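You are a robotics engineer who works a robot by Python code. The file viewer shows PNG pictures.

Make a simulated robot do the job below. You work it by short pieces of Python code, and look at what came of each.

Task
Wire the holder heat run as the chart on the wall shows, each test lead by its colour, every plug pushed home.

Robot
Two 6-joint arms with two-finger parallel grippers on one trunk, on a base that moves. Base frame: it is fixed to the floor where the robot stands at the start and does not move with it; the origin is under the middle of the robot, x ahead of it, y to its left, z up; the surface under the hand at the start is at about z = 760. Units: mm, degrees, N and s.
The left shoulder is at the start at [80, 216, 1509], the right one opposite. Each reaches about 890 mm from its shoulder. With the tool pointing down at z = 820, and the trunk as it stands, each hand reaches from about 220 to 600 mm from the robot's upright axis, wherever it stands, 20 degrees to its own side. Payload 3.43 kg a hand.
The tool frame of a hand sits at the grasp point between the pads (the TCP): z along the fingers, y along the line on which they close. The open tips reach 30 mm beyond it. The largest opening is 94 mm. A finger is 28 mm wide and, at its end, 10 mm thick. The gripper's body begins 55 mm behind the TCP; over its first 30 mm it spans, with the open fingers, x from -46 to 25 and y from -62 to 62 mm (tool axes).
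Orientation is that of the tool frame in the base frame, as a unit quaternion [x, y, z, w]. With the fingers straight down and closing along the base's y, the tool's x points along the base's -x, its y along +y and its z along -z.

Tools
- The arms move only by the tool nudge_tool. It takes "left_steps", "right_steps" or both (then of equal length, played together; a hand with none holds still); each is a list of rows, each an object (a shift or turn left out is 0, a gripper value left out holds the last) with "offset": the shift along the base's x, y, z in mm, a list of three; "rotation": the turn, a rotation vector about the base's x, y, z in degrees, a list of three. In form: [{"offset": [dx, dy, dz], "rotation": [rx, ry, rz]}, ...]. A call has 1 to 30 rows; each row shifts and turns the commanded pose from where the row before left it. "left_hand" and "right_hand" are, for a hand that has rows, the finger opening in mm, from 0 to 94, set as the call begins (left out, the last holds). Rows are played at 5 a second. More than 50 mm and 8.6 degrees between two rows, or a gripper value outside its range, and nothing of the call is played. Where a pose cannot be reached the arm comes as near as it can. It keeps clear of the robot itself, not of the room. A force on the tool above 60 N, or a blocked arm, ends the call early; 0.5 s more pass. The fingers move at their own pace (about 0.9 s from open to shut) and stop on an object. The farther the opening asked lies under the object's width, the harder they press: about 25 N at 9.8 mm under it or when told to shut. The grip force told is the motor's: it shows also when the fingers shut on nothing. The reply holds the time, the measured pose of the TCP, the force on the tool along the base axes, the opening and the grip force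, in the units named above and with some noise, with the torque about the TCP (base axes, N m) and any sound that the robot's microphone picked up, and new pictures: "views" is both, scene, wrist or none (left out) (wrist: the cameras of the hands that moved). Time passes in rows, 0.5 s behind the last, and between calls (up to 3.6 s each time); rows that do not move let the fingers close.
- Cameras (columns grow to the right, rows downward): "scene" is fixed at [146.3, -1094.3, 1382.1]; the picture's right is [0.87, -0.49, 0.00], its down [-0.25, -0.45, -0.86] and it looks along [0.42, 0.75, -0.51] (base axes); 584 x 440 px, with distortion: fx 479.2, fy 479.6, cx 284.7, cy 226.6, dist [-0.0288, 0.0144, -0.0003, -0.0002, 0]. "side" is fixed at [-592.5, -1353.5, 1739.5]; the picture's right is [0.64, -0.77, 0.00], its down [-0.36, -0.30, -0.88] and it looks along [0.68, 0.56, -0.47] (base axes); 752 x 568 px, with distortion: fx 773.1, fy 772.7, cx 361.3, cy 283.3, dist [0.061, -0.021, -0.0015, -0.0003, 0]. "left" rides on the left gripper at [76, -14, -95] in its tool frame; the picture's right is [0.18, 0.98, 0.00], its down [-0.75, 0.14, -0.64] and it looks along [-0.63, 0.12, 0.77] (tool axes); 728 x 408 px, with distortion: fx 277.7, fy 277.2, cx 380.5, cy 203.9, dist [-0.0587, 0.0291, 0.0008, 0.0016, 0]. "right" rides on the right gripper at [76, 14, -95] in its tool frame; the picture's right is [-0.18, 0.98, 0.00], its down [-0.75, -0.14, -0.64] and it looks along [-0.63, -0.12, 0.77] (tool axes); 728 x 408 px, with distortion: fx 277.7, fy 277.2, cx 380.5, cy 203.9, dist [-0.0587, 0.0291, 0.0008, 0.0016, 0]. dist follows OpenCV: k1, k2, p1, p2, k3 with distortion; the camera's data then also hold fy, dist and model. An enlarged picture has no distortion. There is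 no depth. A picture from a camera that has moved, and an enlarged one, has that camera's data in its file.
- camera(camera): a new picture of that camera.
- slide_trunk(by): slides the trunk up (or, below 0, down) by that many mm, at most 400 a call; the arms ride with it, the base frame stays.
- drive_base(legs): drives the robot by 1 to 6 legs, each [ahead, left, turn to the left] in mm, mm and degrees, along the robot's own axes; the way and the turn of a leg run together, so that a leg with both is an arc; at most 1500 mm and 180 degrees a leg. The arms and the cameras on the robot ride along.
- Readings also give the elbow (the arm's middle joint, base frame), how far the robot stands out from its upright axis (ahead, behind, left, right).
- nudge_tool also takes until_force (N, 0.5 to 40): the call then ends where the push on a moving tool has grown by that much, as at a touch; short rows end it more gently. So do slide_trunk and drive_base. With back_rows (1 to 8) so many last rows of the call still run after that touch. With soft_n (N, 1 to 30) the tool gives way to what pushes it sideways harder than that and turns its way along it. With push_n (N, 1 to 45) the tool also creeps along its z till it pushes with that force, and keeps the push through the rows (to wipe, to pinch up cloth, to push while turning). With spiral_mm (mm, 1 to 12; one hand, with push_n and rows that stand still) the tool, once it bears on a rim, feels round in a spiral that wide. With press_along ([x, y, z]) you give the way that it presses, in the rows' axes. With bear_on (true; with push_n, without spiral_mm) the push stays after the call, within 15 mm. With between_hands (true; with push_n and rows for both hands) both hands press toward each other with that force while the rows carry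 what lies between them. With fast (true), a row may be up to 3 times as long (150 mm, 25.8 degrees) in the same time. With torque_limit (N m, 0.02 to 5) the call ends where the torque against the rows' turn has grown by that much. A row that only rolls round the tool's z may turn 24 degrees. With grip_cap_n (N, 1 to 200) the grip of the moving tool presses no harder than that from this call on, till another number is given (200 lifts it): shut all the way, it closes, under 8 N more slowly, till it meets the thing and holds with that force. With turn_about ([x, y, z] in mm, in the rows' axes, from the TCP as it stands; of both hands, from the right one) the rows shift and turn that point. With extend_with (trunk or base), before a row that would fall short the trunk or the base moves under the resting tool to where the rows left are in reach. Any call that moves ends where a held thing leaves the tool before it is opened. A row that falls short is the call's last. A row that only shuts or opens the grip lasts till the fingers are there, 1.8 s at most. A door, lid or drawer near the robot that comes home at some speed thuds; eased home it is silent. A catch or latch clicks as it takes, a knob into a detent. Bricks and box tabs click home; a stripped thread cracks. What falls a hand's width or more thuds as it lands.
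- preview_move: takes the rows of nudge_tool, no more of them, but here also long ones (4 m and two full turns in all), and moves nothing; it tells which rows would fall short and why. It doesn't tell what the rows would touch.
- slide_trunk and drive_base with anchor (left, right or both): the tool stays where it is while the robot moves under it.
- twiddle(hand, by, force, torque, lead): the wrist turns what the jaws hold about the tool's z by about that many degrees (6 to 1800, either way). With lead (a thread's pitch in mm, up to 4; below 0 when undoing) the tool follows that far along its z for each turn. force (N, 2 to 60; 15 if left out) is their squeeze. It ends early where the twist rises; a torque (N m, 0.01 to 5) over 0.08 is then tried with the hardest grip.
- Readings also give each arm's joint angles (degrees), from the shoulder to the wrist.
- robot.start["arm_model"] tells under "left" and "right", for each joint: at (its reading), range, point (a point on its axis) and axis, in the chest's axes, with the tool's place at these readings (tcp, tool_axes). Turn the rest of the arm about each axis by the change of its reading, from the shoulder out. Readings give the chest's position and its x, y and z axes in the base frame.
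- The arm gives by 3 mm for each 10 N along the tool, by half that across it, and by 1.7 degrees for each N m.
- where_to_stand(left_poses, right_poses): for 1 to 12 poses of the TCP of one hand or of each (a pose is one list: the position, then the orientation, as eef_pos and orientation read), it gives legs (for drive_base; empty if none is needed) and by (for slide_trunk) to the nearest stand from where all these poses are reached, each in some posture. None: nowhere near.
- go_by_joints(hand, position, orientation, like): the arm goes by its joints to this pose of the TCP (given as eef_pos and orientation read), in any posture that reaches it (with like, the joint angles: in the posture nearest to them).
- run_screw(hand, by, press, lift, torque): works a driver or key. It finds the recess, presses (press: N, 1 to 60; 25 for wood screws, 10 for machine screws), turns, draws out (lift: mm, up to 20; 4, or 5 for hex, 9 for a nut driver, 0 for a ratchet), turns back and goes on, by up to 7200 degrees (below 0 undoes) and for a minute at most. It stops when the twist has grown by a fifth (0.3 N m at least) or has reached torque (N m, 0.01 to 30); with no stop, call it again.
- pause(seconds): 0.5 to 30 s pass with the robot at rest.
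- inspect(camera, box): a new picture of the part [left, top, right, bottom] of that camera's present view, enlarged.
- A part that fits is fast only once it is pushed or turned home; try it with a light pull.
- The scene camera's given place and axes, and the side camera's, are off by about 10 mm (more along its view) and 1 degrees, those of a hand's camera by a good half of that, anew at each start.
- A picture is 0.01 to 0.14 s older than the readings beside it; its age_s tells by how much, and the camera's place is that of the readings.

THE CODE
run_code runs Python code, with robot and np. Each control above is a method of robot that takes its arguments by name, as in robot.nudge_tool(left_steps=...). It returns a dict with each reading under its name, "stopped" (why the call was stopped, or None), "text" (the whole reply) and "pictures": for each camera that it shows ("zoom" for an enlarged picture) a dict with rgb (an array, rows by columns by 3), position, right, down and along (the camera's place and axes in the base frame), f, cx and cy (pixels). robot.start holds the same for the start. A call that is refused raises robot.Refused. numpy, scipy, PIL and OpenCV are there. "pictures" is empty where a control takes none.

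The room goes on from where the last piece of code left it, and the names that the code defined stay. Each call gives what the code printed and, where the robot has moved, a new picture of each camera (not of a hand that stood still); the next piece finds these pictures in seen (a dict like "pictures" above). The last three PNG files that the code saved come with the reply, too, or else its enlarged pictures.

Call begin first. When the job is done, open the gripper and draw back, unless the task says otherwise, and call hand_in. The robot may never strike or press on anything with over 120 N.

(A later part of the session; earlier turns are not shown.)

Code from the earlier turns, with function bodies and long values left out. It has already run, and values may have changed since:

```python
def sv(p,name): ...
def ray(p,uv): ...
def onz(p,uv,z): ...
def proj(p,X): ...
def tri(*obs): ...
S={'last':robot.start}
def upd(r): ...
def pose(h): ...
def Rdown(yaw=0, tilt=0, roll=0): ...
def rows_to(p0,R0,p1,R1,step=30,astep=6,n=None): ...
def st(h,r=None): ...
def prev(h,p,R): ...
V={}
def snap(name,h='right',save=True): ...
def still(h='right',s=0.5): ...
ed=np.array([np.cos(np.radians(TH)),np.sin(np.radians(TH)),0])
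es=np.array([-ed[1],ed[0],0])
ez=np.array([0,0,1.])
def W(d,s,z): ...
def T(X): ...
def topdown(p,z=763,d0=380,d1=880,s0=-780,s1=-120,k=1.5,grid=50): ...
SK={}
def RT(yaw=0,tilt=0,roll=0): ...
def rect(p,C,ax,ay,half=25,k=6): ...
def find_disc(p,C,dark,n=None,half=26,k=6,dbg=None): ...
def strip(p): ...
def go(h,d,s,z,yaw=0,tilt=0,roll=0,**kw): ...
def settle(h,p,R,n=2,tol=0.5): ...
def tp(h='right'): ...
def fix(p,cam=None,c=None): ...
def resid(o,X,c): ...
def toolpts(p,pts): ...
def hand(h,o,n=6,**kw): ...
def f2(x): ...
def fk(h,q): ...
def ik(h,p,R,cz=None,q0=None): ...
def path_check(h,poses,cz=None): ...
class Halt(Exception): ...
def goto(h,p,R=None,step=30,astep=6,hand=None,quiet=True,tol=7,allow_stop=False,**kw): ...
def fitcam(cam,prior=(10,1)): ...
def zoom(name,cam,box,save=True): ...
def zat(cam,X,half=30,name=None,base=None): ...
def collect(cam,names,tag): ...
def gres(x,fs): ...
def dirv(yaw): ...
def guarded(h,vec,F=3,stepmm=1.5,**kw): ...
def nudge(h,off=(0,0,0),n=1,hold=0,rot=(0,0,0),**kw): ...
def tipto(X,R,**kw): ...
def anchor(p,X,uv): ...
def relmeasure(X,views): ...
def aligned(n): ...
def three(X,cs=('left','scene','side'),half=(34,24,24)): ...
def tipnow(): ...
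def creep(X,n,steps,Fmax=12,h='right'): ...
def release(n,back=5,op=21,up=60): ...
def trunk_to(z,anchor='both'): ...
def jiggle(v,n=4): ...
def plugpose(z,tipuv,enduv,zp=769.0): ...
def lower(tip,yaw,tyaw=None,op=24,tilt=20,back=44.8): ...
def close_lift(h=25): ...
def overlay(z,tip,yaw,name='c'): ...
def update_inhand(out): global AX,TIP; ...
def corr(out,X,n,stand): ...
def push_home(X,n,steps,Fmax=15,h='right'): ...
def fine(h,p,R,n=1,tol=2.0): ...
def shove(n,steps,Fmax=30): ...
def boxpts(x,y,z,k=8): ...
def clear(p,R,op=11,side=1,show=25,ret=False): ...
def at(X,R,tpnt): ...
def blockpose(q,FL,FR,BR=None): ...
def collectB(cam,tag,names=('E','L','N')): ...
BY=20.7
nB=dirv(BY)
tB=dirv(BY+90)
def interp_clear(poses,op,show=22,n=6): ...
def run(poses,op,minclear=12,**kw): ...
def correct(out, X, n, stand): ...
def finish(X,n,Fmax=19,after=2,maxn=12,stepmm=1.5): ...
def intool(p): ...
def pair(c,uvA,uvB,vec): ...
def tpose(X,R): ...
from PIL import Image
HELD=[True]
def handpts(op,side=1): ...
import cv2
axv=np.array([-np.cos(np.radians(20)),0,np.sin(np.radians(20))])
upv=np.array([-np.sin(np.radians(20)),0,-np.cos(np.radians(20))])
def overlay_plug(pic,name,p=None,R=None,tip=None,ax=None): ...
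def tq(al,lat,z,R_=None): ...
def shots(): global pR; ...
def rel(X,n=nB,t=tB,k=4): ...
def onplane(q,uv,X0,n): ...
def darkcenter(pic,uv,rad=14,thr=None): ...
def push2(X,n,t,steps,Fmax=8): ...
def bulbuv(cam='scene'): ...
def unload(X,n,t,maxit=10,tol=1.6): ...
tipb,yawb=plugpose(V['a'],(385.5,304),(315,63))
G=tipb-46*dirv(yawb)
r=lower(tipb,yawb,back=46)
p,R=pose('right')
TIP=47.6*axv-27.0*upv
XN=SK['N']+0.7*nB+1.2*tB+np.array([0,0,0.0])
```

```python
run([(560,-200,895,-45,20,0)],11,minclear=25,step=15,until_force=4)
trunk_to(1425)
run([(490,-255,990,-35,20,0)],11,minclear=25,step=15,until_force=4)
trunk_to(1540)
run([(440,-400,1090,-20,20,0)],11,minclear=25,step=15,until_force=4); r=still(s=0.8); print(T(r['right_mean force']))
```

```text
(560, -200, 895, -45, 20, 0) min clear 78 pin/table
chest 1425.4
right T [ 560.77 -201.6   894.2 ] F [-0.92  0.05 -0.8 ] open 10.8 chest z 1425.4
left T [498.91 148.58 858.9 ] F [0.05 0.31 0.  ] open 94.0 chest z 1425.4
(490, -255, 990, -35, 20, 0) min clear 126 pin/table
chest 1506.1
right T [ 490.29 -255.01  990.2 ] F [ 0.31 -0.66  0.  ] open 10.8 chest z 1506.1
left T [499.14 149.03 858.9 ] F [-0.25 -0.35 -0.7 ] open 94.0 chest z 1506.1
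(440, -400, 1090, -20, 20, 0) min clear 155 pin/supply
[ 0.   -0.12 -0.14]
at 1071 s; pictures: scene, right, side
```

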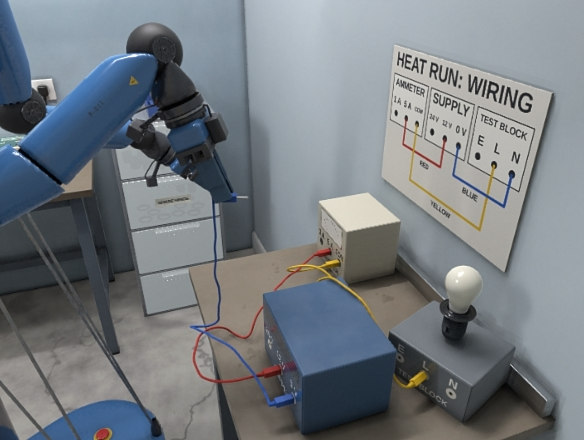

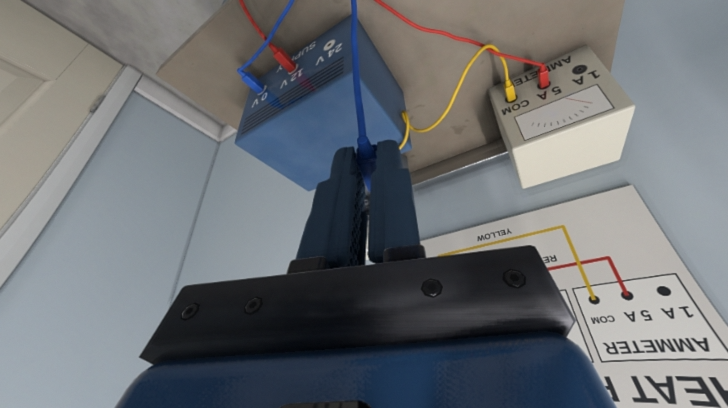

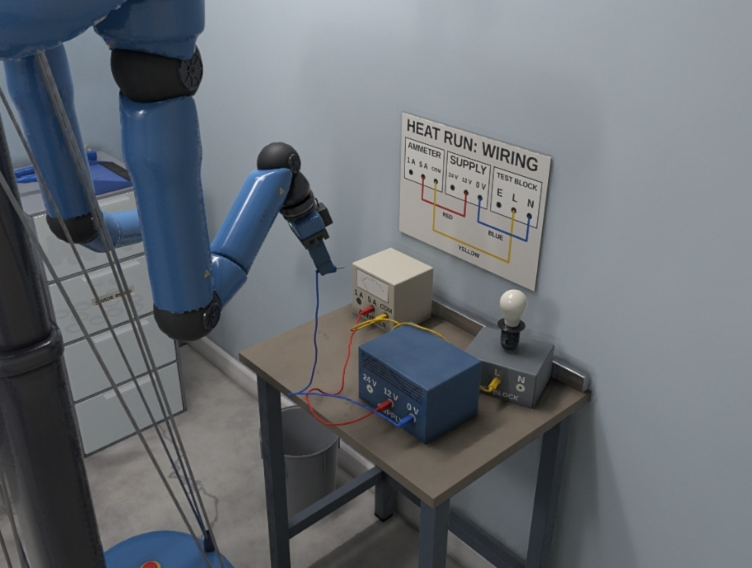

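```python
zoom('a','scene',[170,295,270,370]); zoom('b','side',[270,365,360,433])
path_check('right',[(420,-500,1120,-20,25,0),(400,-640,1120,-20,25,0),(470,-800,1040,-20,20,0)],1506)
```

```text
(420, -500, 1120, -20, 25, 0) [  -4  -14    0  141  -10 -103   20] err 0.0 margin 6 elbow [  63. -492. 1146.] wrist [ 339. -470. 1306.]
(400, -640, 1120, -20, 25, 0) [  31  -12    0  139    5 -102   -9] err 0.0 margin 8 elbow [  83. -468. 1144.] wrist [ 319. -610. 1306.]
(470, -800, 1040, -20, 20, 0) [ 45  10   0 101   8 -92 -23] err 0.0 margin 23 elbow [ 185. -557. 1155.] wrist [ 404. -776. 1233.]
at 1071 s; pictures: a.png, b.png
```

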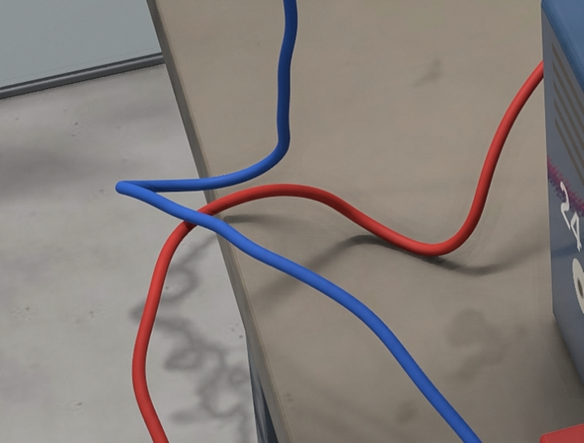

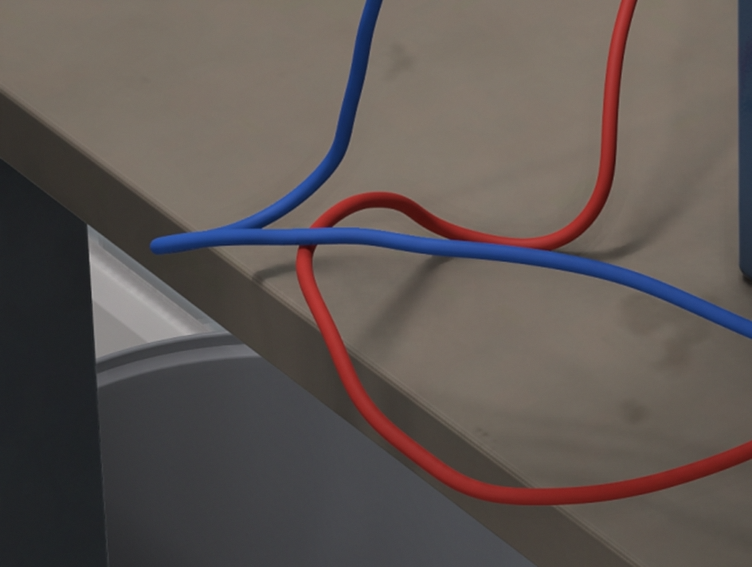

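```python
run([(425,-520,1115,-20,24,0),(415,-660,1115,-20,24,0)],11,minclear=25,step=15,until_force=3); r=still(s=0.8); print(T(r['right_mean force']))
r=robot.camera(camera='side'); Image.fromarray(r['pictures']['side']['rgb']).save('s1.png')
run([(460,-820,1070,-20,20,0)],11,minclear=25,step=15,until_force=3); r=still(s=0.8); print(T(r['right_mean force']))
```

```text
(425, -520, 1115, -20, 24, 0) min clear 179 pin/supply
(415, -660, 1115, -20, 24, 0) min clear 203 pin/supply
[ 0.24 -0.22 -0.35]
(460, -820, 1070, -20, 20, 0) min clear 194 tips/supply
[ 0.25  0.1  -0.37]
at 1092 s; pictures: scene, right, side, s1.png
```

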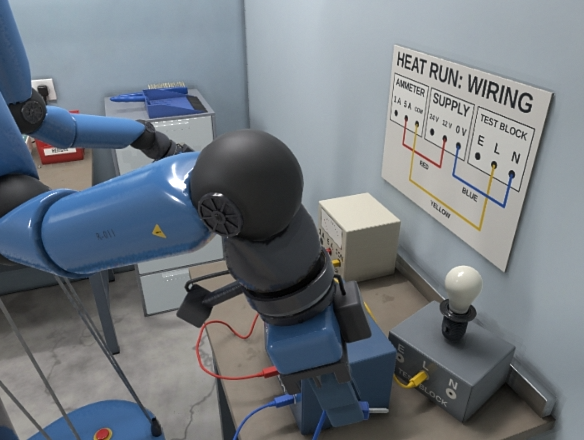

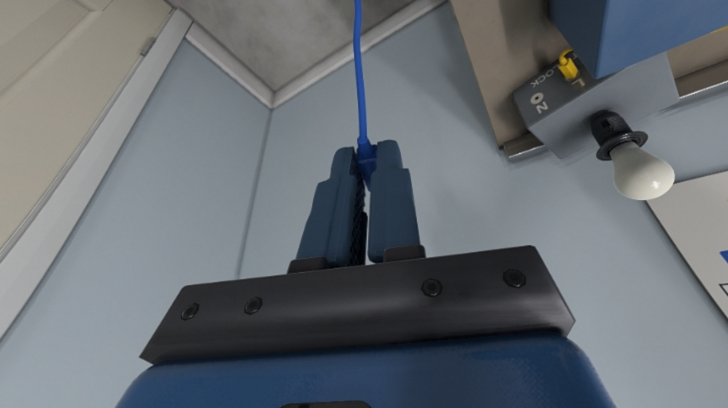

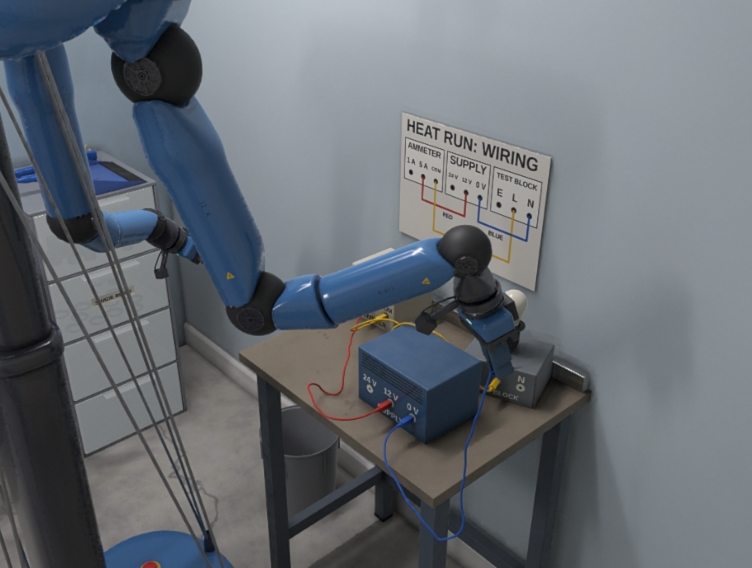

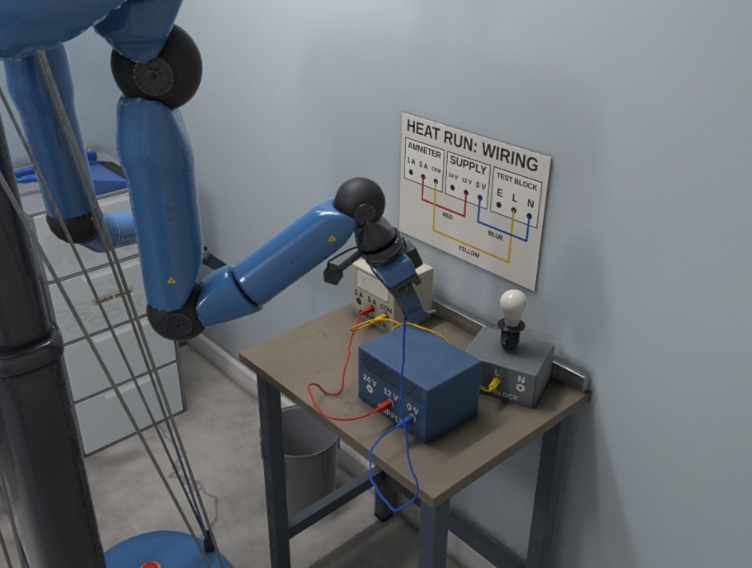

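```python
path_check('right',[(560,-790,1130,-5,25,0),(690,-760,1150,5,30,0),(660,-750,980,15,20,5)],1506)
run([(560,-790,1130,-5,25,0),(690,-760,1150,5,30,0)],11,minclear=25,step=15,until_force=3); r=still(s=0.8); print(T(r['right_mean force']))
r=robot.camera(camera='side'); Image.fromarray(r['pictures']['side']['rgb']).save('s1.png')
run([(665,-745,990,15,20,5)],11,minclear=25,step=15,until_force=3); r=still(s=0.8); print(T(r['right_mean force']))
```

```text
(560, -790, 1130, -5, 25, 0) [ 40  22   0  98  14 -99 -30] err 0.0 margin 16 elbow [ 248. -597. 1185.] wrist [ 474. -782. 1316.]
(690, -760, 1150, 5, 30, 0) [ 31  36   0  77  17 -88 -32] err 0.0 margin 27 elbow [ 325. -612. 1235.] wrist [ 588. -769. 1327.]
(660, -750, 980, 15, 20, 5) [ 32  38   0  45  19 -74 -50] err 0.0 margin 41 elbow [ 332. -621. 1245.] wrist [ 597. -784. 1172.]
(560, -790, 1130, -5, 25, 0) min clear 223 tips/supply
(690, -760, 1150, 5, 30, 0) min clear 142 pin/wall
[0.03 0.1  0.03]
(665, -745, 990, 15, 20, 5) min clear 107 pin/BULB
[-0.16  0.17  0.01]
at 1111 s; pictures: scene, right, side, s1.png
```

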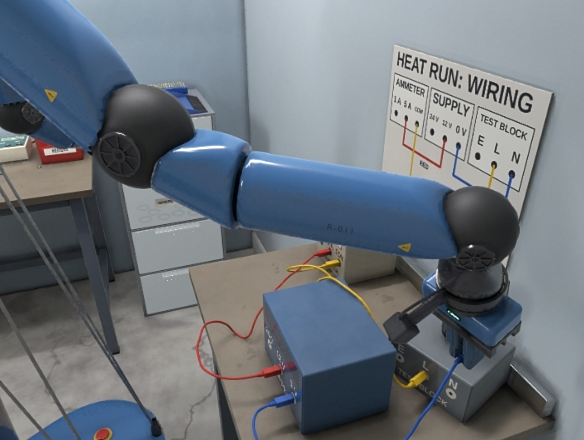

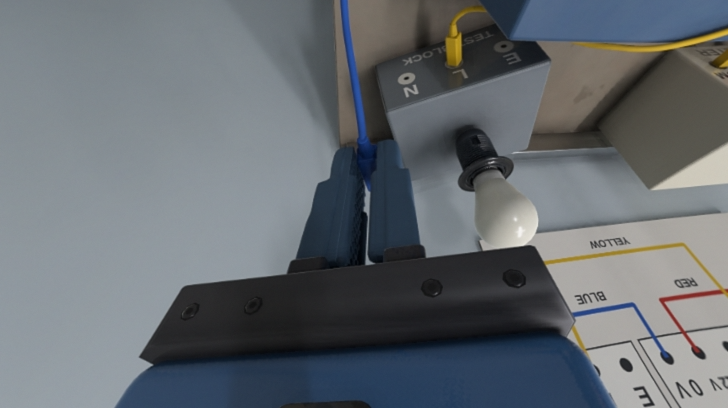

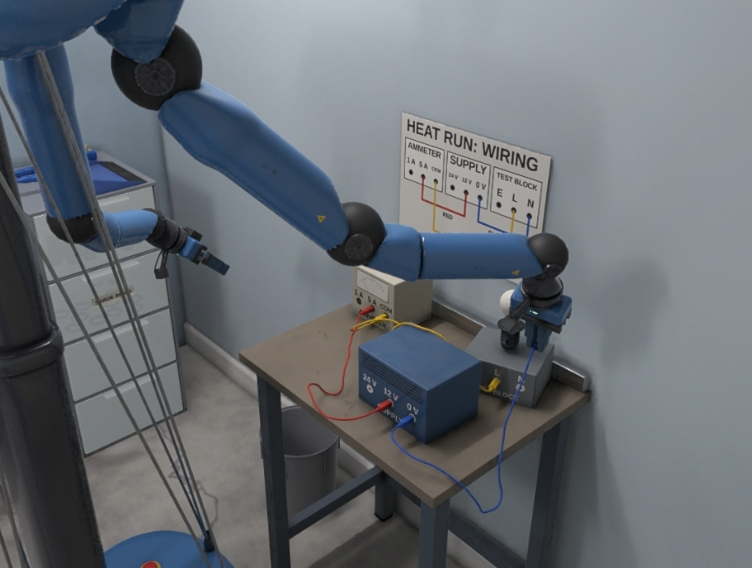

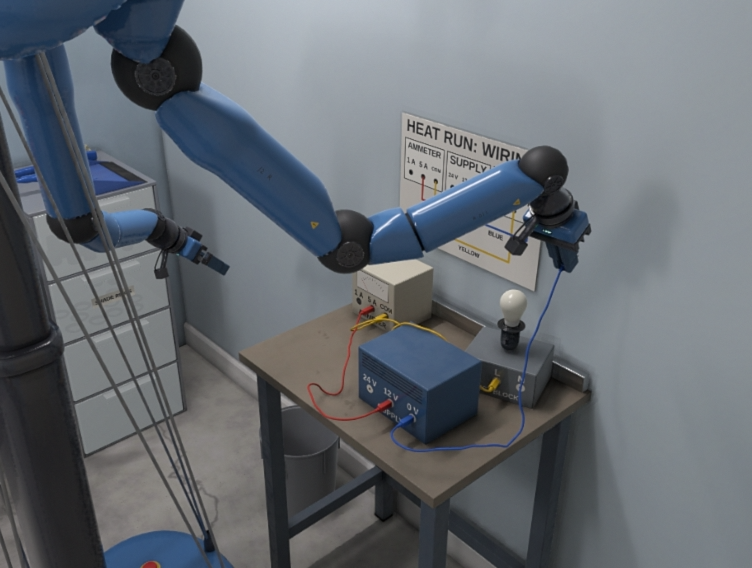

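```python
trunk_to(1410)
run([(655,-728,900,BY,20,10)],11,minclear=20,step=15,until_force=4)
trunk_to(1310)
RN=RT(BY,20,10)
q=tpose(XN-16*nB+12*ez-3*tB,RN)
run([(*[float(x) for x in q],BY,20,10)],11,minclear=12,step=8,until_force=4); still(s=0.8)
zoom('n1','right',[320,100,520,240])
goto('right',XN-9*nB-RN.apply(TIP),RN,step=4,until_force=4); r=still(s=1); print(T(r['right_mean force']))
rel(XN,k=3)
zoom('a','right',[320,100,520,240]); zat('side',XN-15*nB,22,'c'); zat('scene',XN-15*nB,22,'b')
```

```text
chest 1414.4
right T [ 664.88 -745.15  989.6 ] F [ 0.39  0.07 -0.3 ] open 10.8 chest z 1414.4
left T [499.02 148.5  859.1 ] F [-0.29 -0.66  0.  ] open 94.0 chest z 1414.4
(655, -728, 900, 20.7, 20, 10) min clear 49 pin/block
chest 1307.8
right T [ 655.45 -727.17  899.3 ] F [0.26 0.25 0.6 ] open 10.8 chest z 1307.8
left T [498.69 148.65 859.3 ] F [-0.08 -0.12 -0.5 ] open 94.0 chest z 1307.8
(670.6610260534626, -708.9383559338627, 845.007921064192, 20.7, 20, 10) min clear 18 pin/block
[-0.27 -0.05 -0.29]
tip rel: along -8.7 lat -1.2 z 1.2
at 1129 s; pictures: scene, right, side, a.png, c.png, b.png
```

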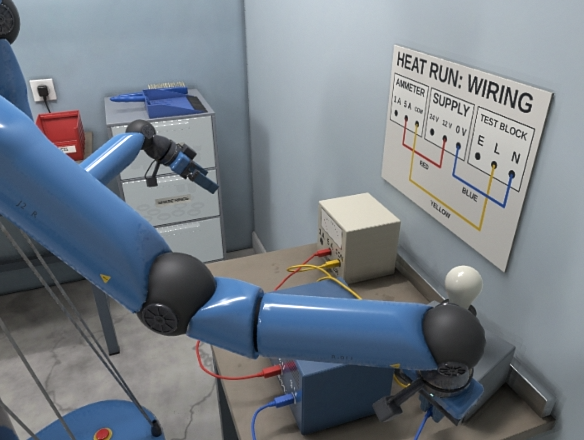

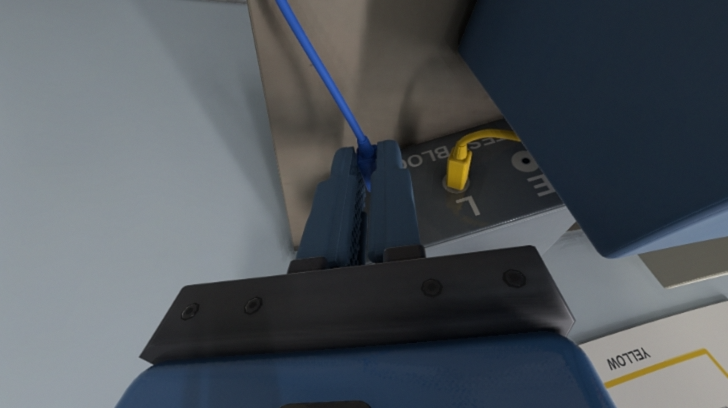

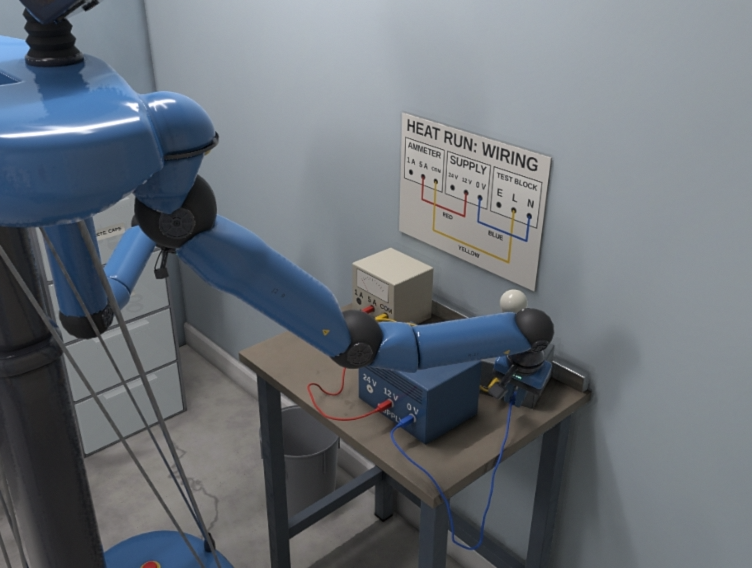

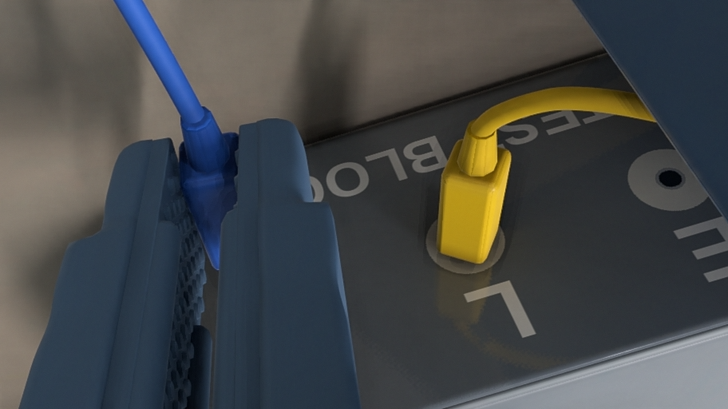

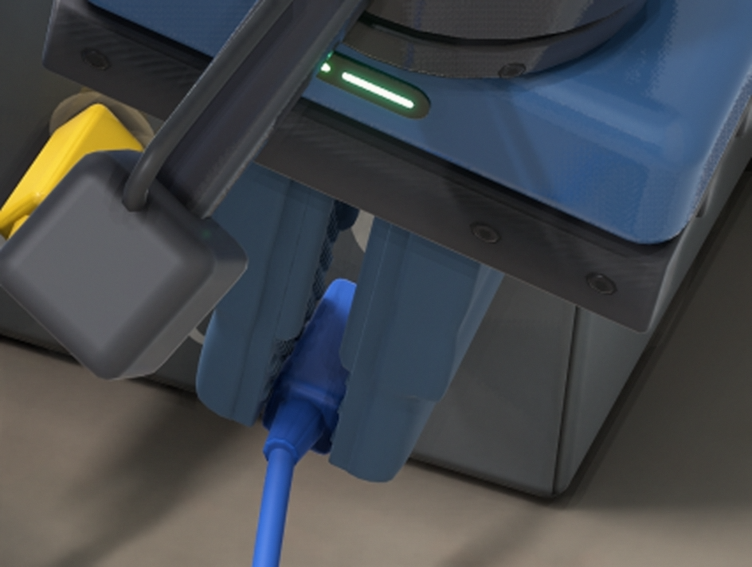

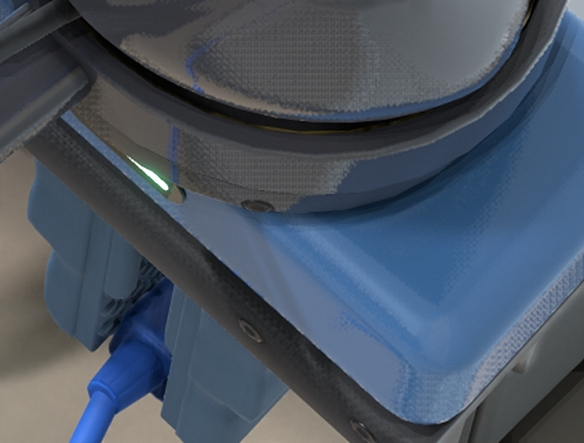

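```python
q=fix(V['a']); p,R=V['a']['tcp']
uvE,_=darkcenter(q,(670,178),rad=22); print(uvE)
Ee=onplane(q,uvE,XN,nB); Ll=onplane(q,(465.5,243),XN,nB)
print('E-L',(Ee-Ll)@tB,(Ee-Ll)[2])
tip=p+R.apply(TIP)
for nm,Y in (('from L',Ll-50.5*tB),('from E',Ee-101*tB),('extrap',2*Ll-Ee)):
    d_=Y-tip; print(nm,'N - tip: along %.1f lat %.1f z %.1f'%(d_@nB,d_@tB,d_[2]))
# in the tool frame, free of pose noise
c_=intool(V['a'])
A,B,e=pair(c_,uvE,(465.5,243),RN.inv().apply(50.5*tB)); Nt=2*B-A; d_=RN.apply(Nt-TIP); print('tool pair: along %.1f lat %.1f z %.1f'%(d_@nB,d_@tB,d_[2]),e)
for al in (8,9,10):
    nt=RN.inv().apply(nB); Lt=onplane(c_,(465.5,243),TIP+al*nt,nt); Et=onplane(c_,uvE,TIP+al*nt,nt)
    d1=RN.apply(Lt-TIP)-50.5*tB; d2=RN.apply(Et-TIP)-101*tB; print(al,'L: lat %.1f z %.1f   E: lat %.1f z %.1f'%(d1@tB,d1[2],d2@tB,d2[2]))
SKold=dict(SK); SK['N']=XN
overlay_plug(V['c'],'oc',*pose('right')); overlay_plug(V['a'],'oa',p,R)
```

```text
[669.91 178.12]
E-L 50.598329262558714 -0.8771323968893512
from L N - tip: along 8.7 lat 0.7 z -1.2
from E N - tip: along 8.7 lat 0.8 z -2.0
extrap N - tip: along 8.7 lat 0.6 z -0.3
tool pair: along 11.5 lat 1.3 z -0.9 0.6733227466207198
8 L: lat 0.4 z 0.4   E: lat -0.4 z -0.4
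9 L: lat 0.7 z -0.2   E: lat 0.2 z -1.0
10 L: lat 0.9 z -0.8   E: lat 0.8 z -1.6
at 1129 s; pictures: oc.png, oa.png
```

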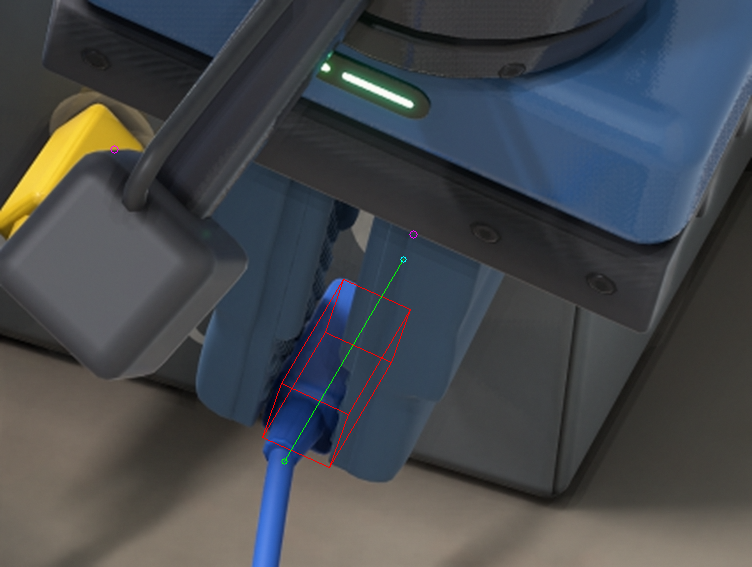

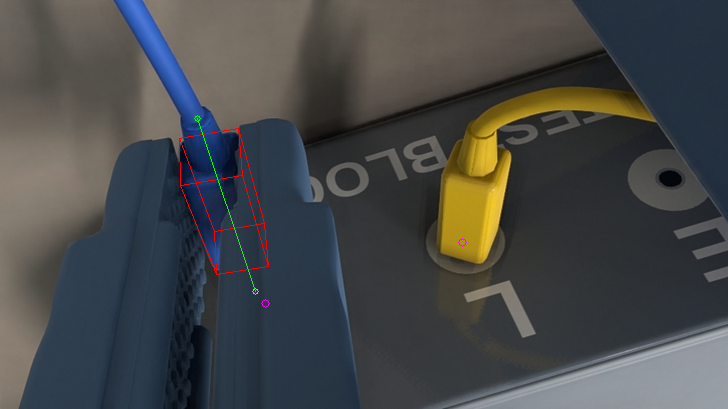

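```python
nudge('right',1.0*tB-0.4*ez+4*nB,n=4,hold=3); rel(XN,k=2)
push2(XN,nB,tB,[2,1.5,1.5,1.5,1.5,1.5,1.5],Fmax=6)
zoom('a','right',[320,100,520,240])
```

```text
tip rel: along -5.1 lat 0.6 z -0.3
tip -2.4 1.2 0.5 F 0.2 0.1 -0.2 [] 
tip -1.7 0.8 -1.3 F 0.1 -0.1 0.0 [] 
tip 0.8 0.5 -0.6 F -0.4 0.0 0.2 [] 
tip 2.0 0.2 -0.4 F -0.4 -0.2 0.4 [] 
tip 2.6 1.0 0.7 F -2.5 0.8 2.5 [] 
tip 3.6 0.8 0.8 F -2.0 1.2 0.7 [] 
tip 4.8 1.8 -0.0 F -4.6 1.6 0.4 []
at 1141 s; pictures: scene, right, side, a.png
```

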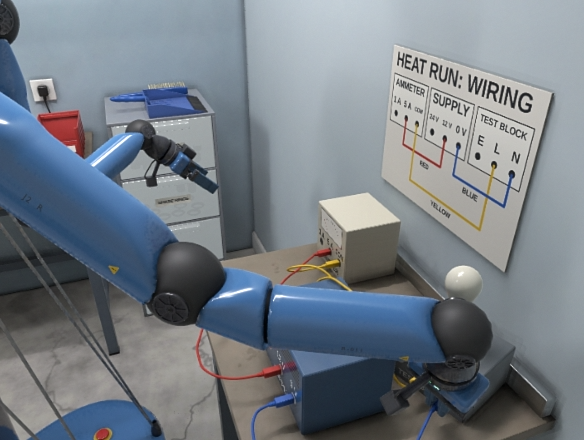

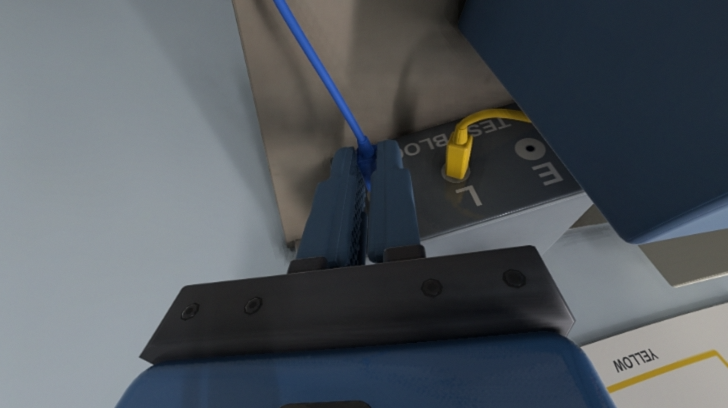

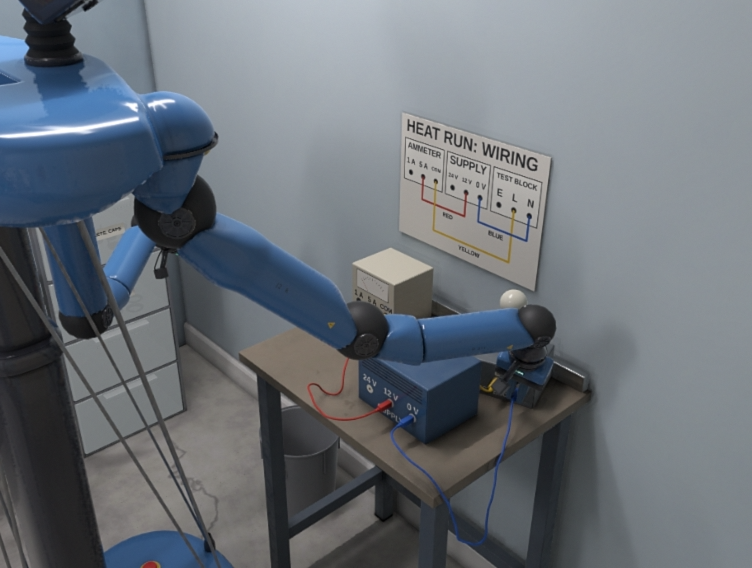

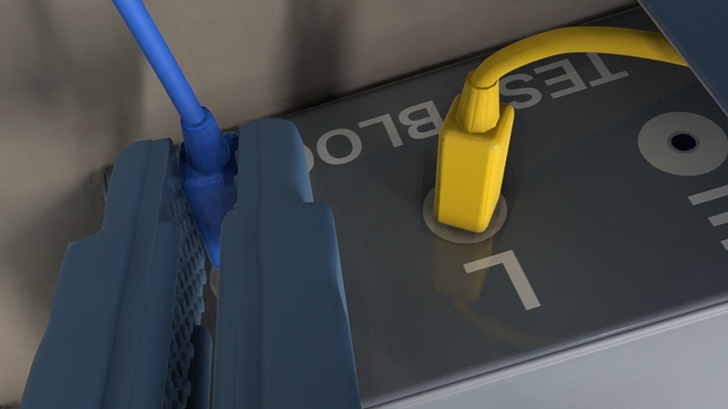

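```python
nudge('right',0.4*tB,n=1,hold=1)
push2(XN,nB,tB,[2,2,2],Fmax=9)
snapped=False;k=0
for i in range(15):
    sn=push2(XN,nB,tB,[1.5],Fmax=19); F=np.array(S['last'].get('right_mean force',S['last']['right_force']))
    al=(tipnow()-XN)@nB
    if snapped: k+=1
    snapped=snapped or bool(sn)
    if k>=3 or -F@nB>15.5 or al>22: break
print('snapped',snapped)
zoom('a','right',[320,100,520,240])
```

```text
tip 7.4 1.0 1.0 F -3.2 0.2 0.4 [] 
tip 9.2 0.2 1.1 F -3.5 -1.7 -0.1 [] 
tip 10.4 1.1 -0.4 F -4.6 -1.0 2.9 [] 
tip 11.3 -0.0 0.5 F -6.6 0.4 2.3 [] 
tip 12.2 1.2 0.9 F -8.0 -0.8 0.9 [] 
tip 12.0 0.7 -0.0 F -10.0 -0.2 1.1 [] 
tip 13.0 -0.4 0.6 F -12.1 0.5 2.7 [] 
tip 15.3 0.6 0.7 F -8.8 -0.1 1.4 ['heard: snap'] 
tip 17.7 1.4 -0.1 F -9.9 -0.4 1.1 [] 
tip 17.8 1.3 -0.1 F -12.8 -0.0 3.1 [] 
tip 18.4 -0.0 0.5 F -14.2 -0.8 1.1 [] 
snapped True
at 1157 s; pictures: scene, right, side, a.png
```

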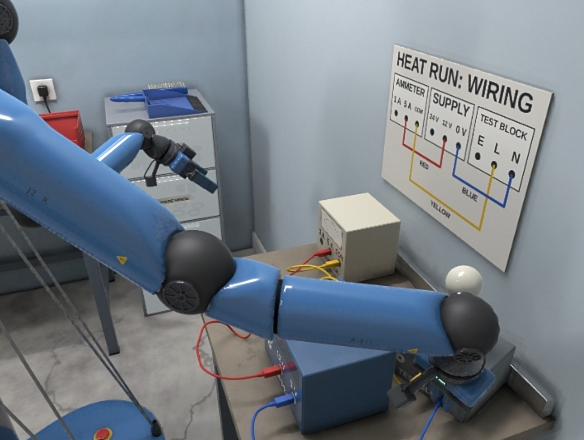

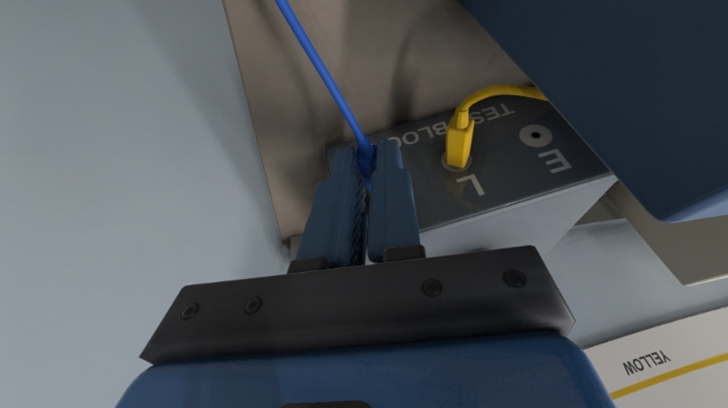

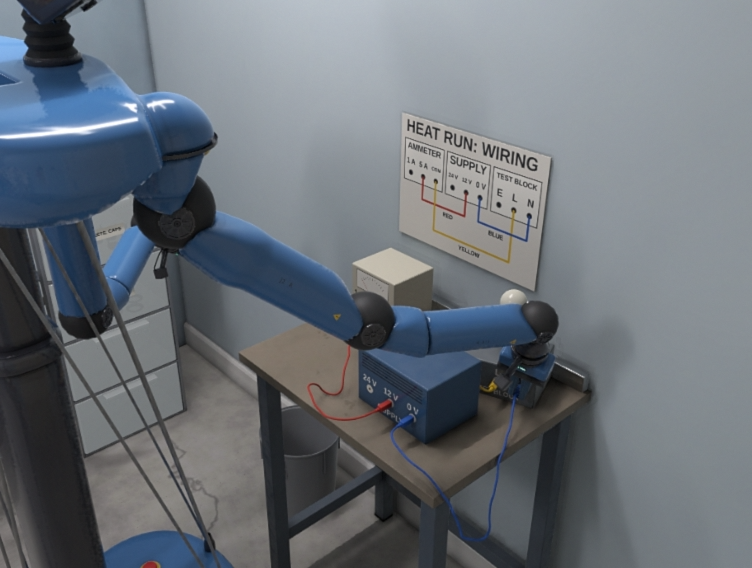

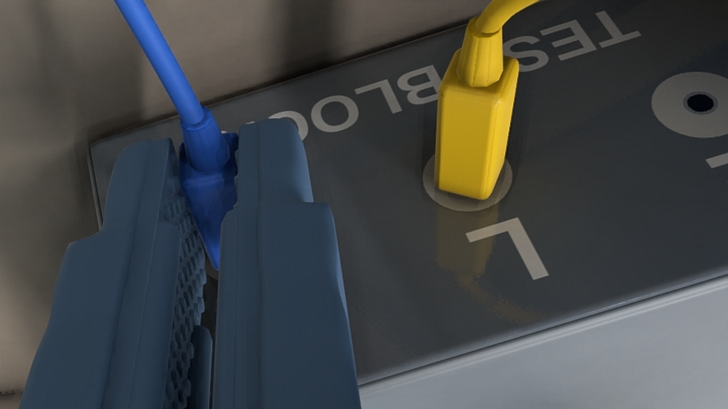

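```python
unload(XN,nB,tB,maxit=12)
hand('right',20,n=6); HELD[0]=False
p,R=pose('right'); zt=R.apply([0,0,1.]); goto('right',p-22*zt,R,step=4,until_force=5)
p,R=pose('right'); goto('right',p-35*zt-5*nB,R,step=10,until_force=5); tp()
run([(690,-735,930,BY,5,10)],20,minclear=15,step=15)
hand('right',70,n=5); still(s=0.8)
snap('v1','right',save=False)
zat('right',(SK['L']+XN)/2-10*nB,50,'a')
```

```text
tip 18.4 -0.0 0.5 F -14.3 -0.9 1.1
tip 18.4 -0.2 0.5 F -11.9 -1.5 2.5
tip 18.4 -0.3 0.4 F -8.1 -1.8 1.3
tip 18.4 -0.1 0.5 F -2.2 -1.8 -1.5
tip 18.4 -0.1 0.5 F -2.7 -1.4 0.1
tip 18.4 -0.0 0.6 F 1.6 -1.2 0.6
right T [ 680.28 -709.69  887.1 ] F [-0.25 -0.35  0.7 ] open 20.1 chest z 1308.2
(690, -735, 930, 20.7, 5, 10) min clear 43 tips/block
at 1173 s; pictures: scene, right, side, a.png
```

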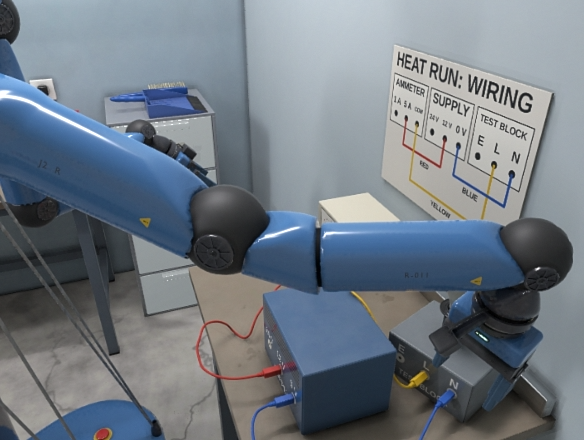

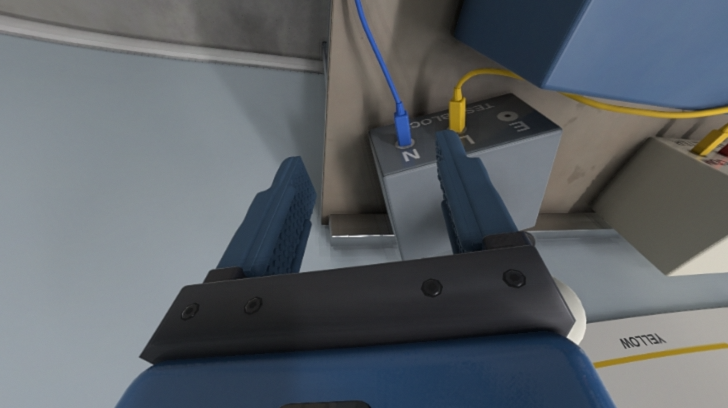

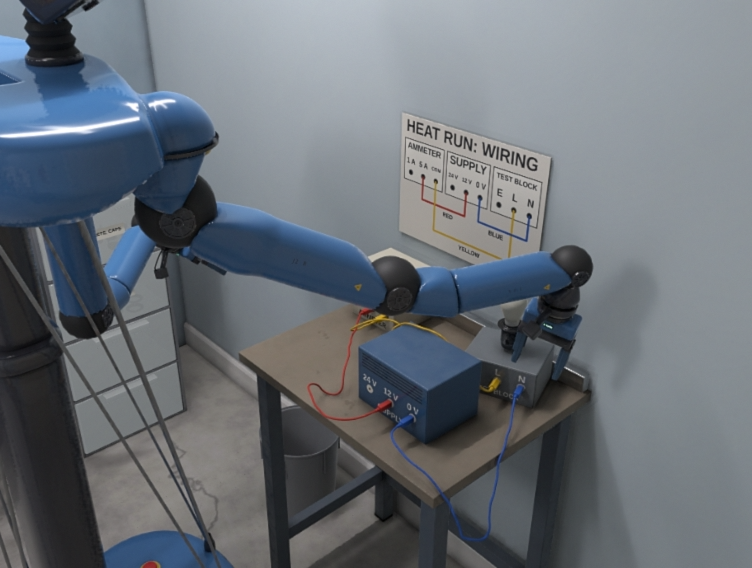

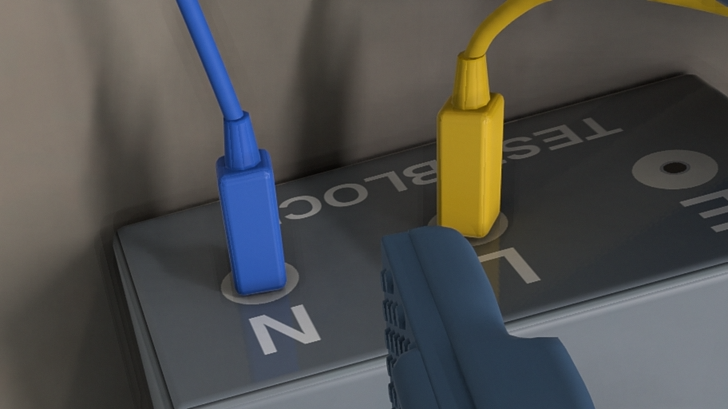

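```python
hand('right',40,n=3)
run([(645,-740,945,5,15,0)],40,minclear=20,step=20)
trunk_to(1430)
run([(600,-680,1020,-10,10,0),(610,-540,1020,-50,10,0),(648,-520,1000,-69,10,0)],94,minclear=25,step=25)
hand('right',94,n=5); still(s=0.8)
print(T(robot.camera(camera='right')['pictures']['right']['position']))
zat('right',(SK['L']+XN)/2-15*nB,32,'a')
zat('scene',(SK['L']+XN)/2-15*nB,30,'b')
zoom('c','scene',[380,35,580,280])
```

```text
(645, -740, 945, 5, 15, 0) min clear 69 tips/supply
chest 1429.8
right T [ 644.99 -740.3   945.9 ] F [0.33 0.46 0.1 ] open 40.0 chest z 1429.8
left T [499.05 148.91 859.6 ] F [0.57 0.2  0.6 ] open 94.0 chest z 1429.8
(600, -680, 1020, -10, 10, 0) min clear 48 tips/supply
(610, -540, 1020, -50, 10, 0) min clear 98 tips/supply
(648, -520, 1000, -69, 10, 0) min clear 78 tips/supply
[ 630.16 -431.96 1079.7 ]
at 1186 s; pictures: scene, right, side, a.png, b.png, c.png
```

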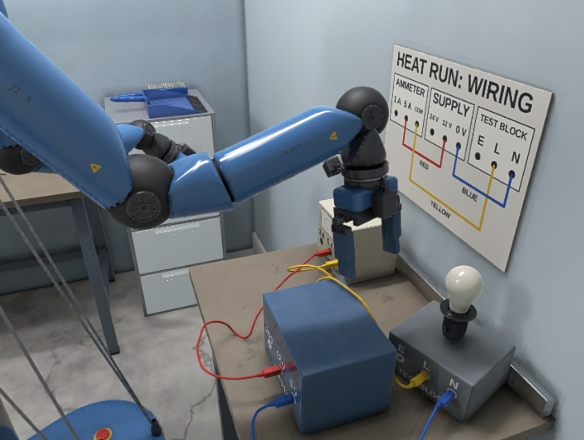

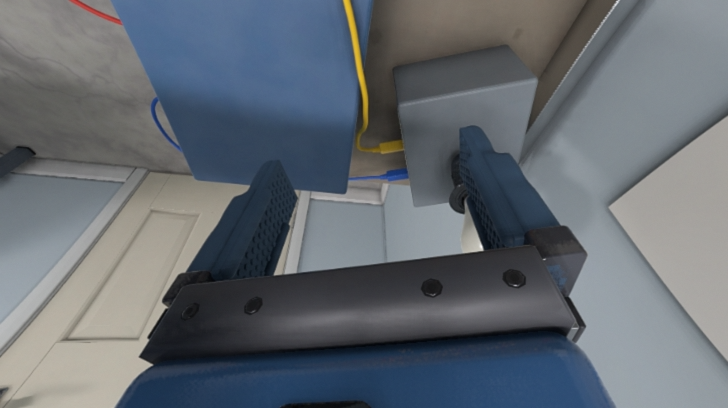

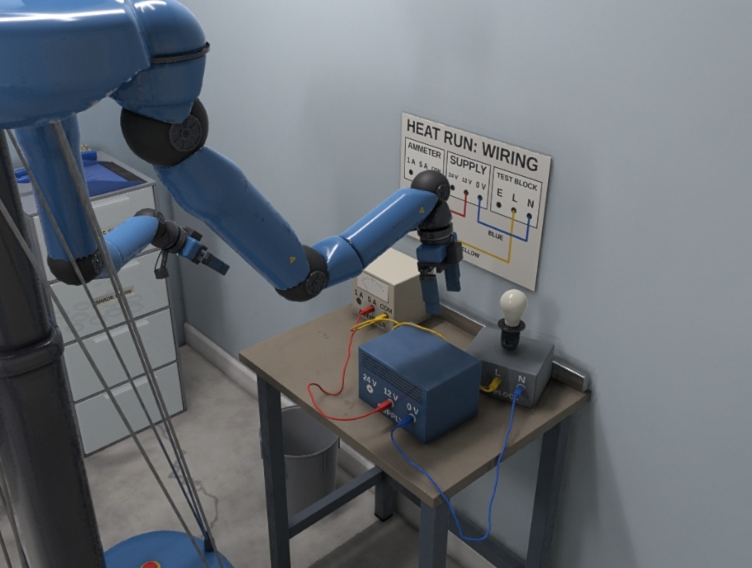

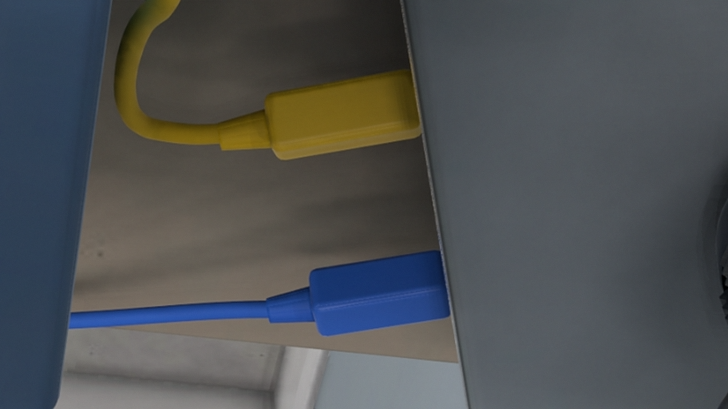

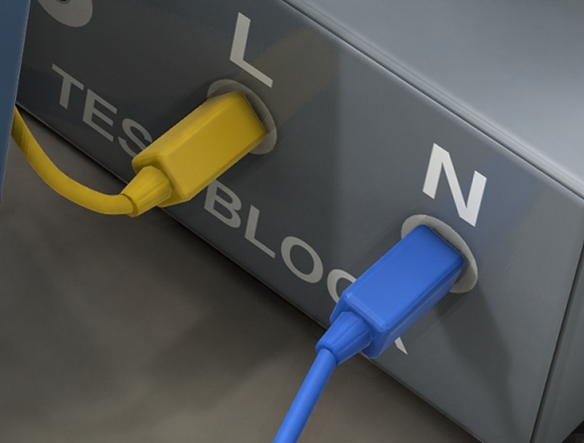

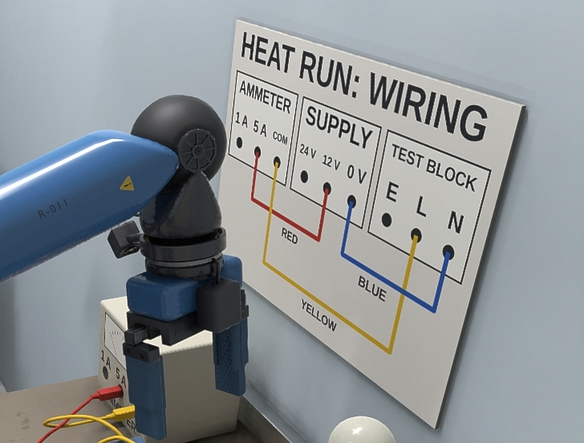

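```python
run([(560,-470,1030,-40,15,0),(430,-470,1020,-10,20,0)],94,minclear=25,step=30); still(s=1)
zat('scene',(SK['5']+SK['COM'])/2-15*ed,20,'a')
zat('scene',(SK['12']+SK['0'])/2-15*ed,30,'b')
s0=robot.start['pictures']; print(s0.keys())
n_=robot.camera(camera='scene')['pictures']['scene']
a=s0['scene']['rgb'][170:440,180:584]; b=n_['rgb'][170:440,180:584]
Image.fromarray(np.vstack([cv2.resize(a,None,fx=2,fy=2,interpolation=cv2.INTER_CUBIC),cv2.resize(b,None,fx=2,fy=2,interpolation=cv2.INTER_CUBIC)])).save('cmp.png')
```

```text
(560, -470, 1030, -40, 15, 0) min clear 83 tips/supply
(430, -470, 1020, -10, 20, 0) min clear 103 tips/supply
dict_keys(['scene', 'right', 'left', 'side'])
at 1191 s; pictures: scene, right, side, a.png, b.png, cmp.png
```

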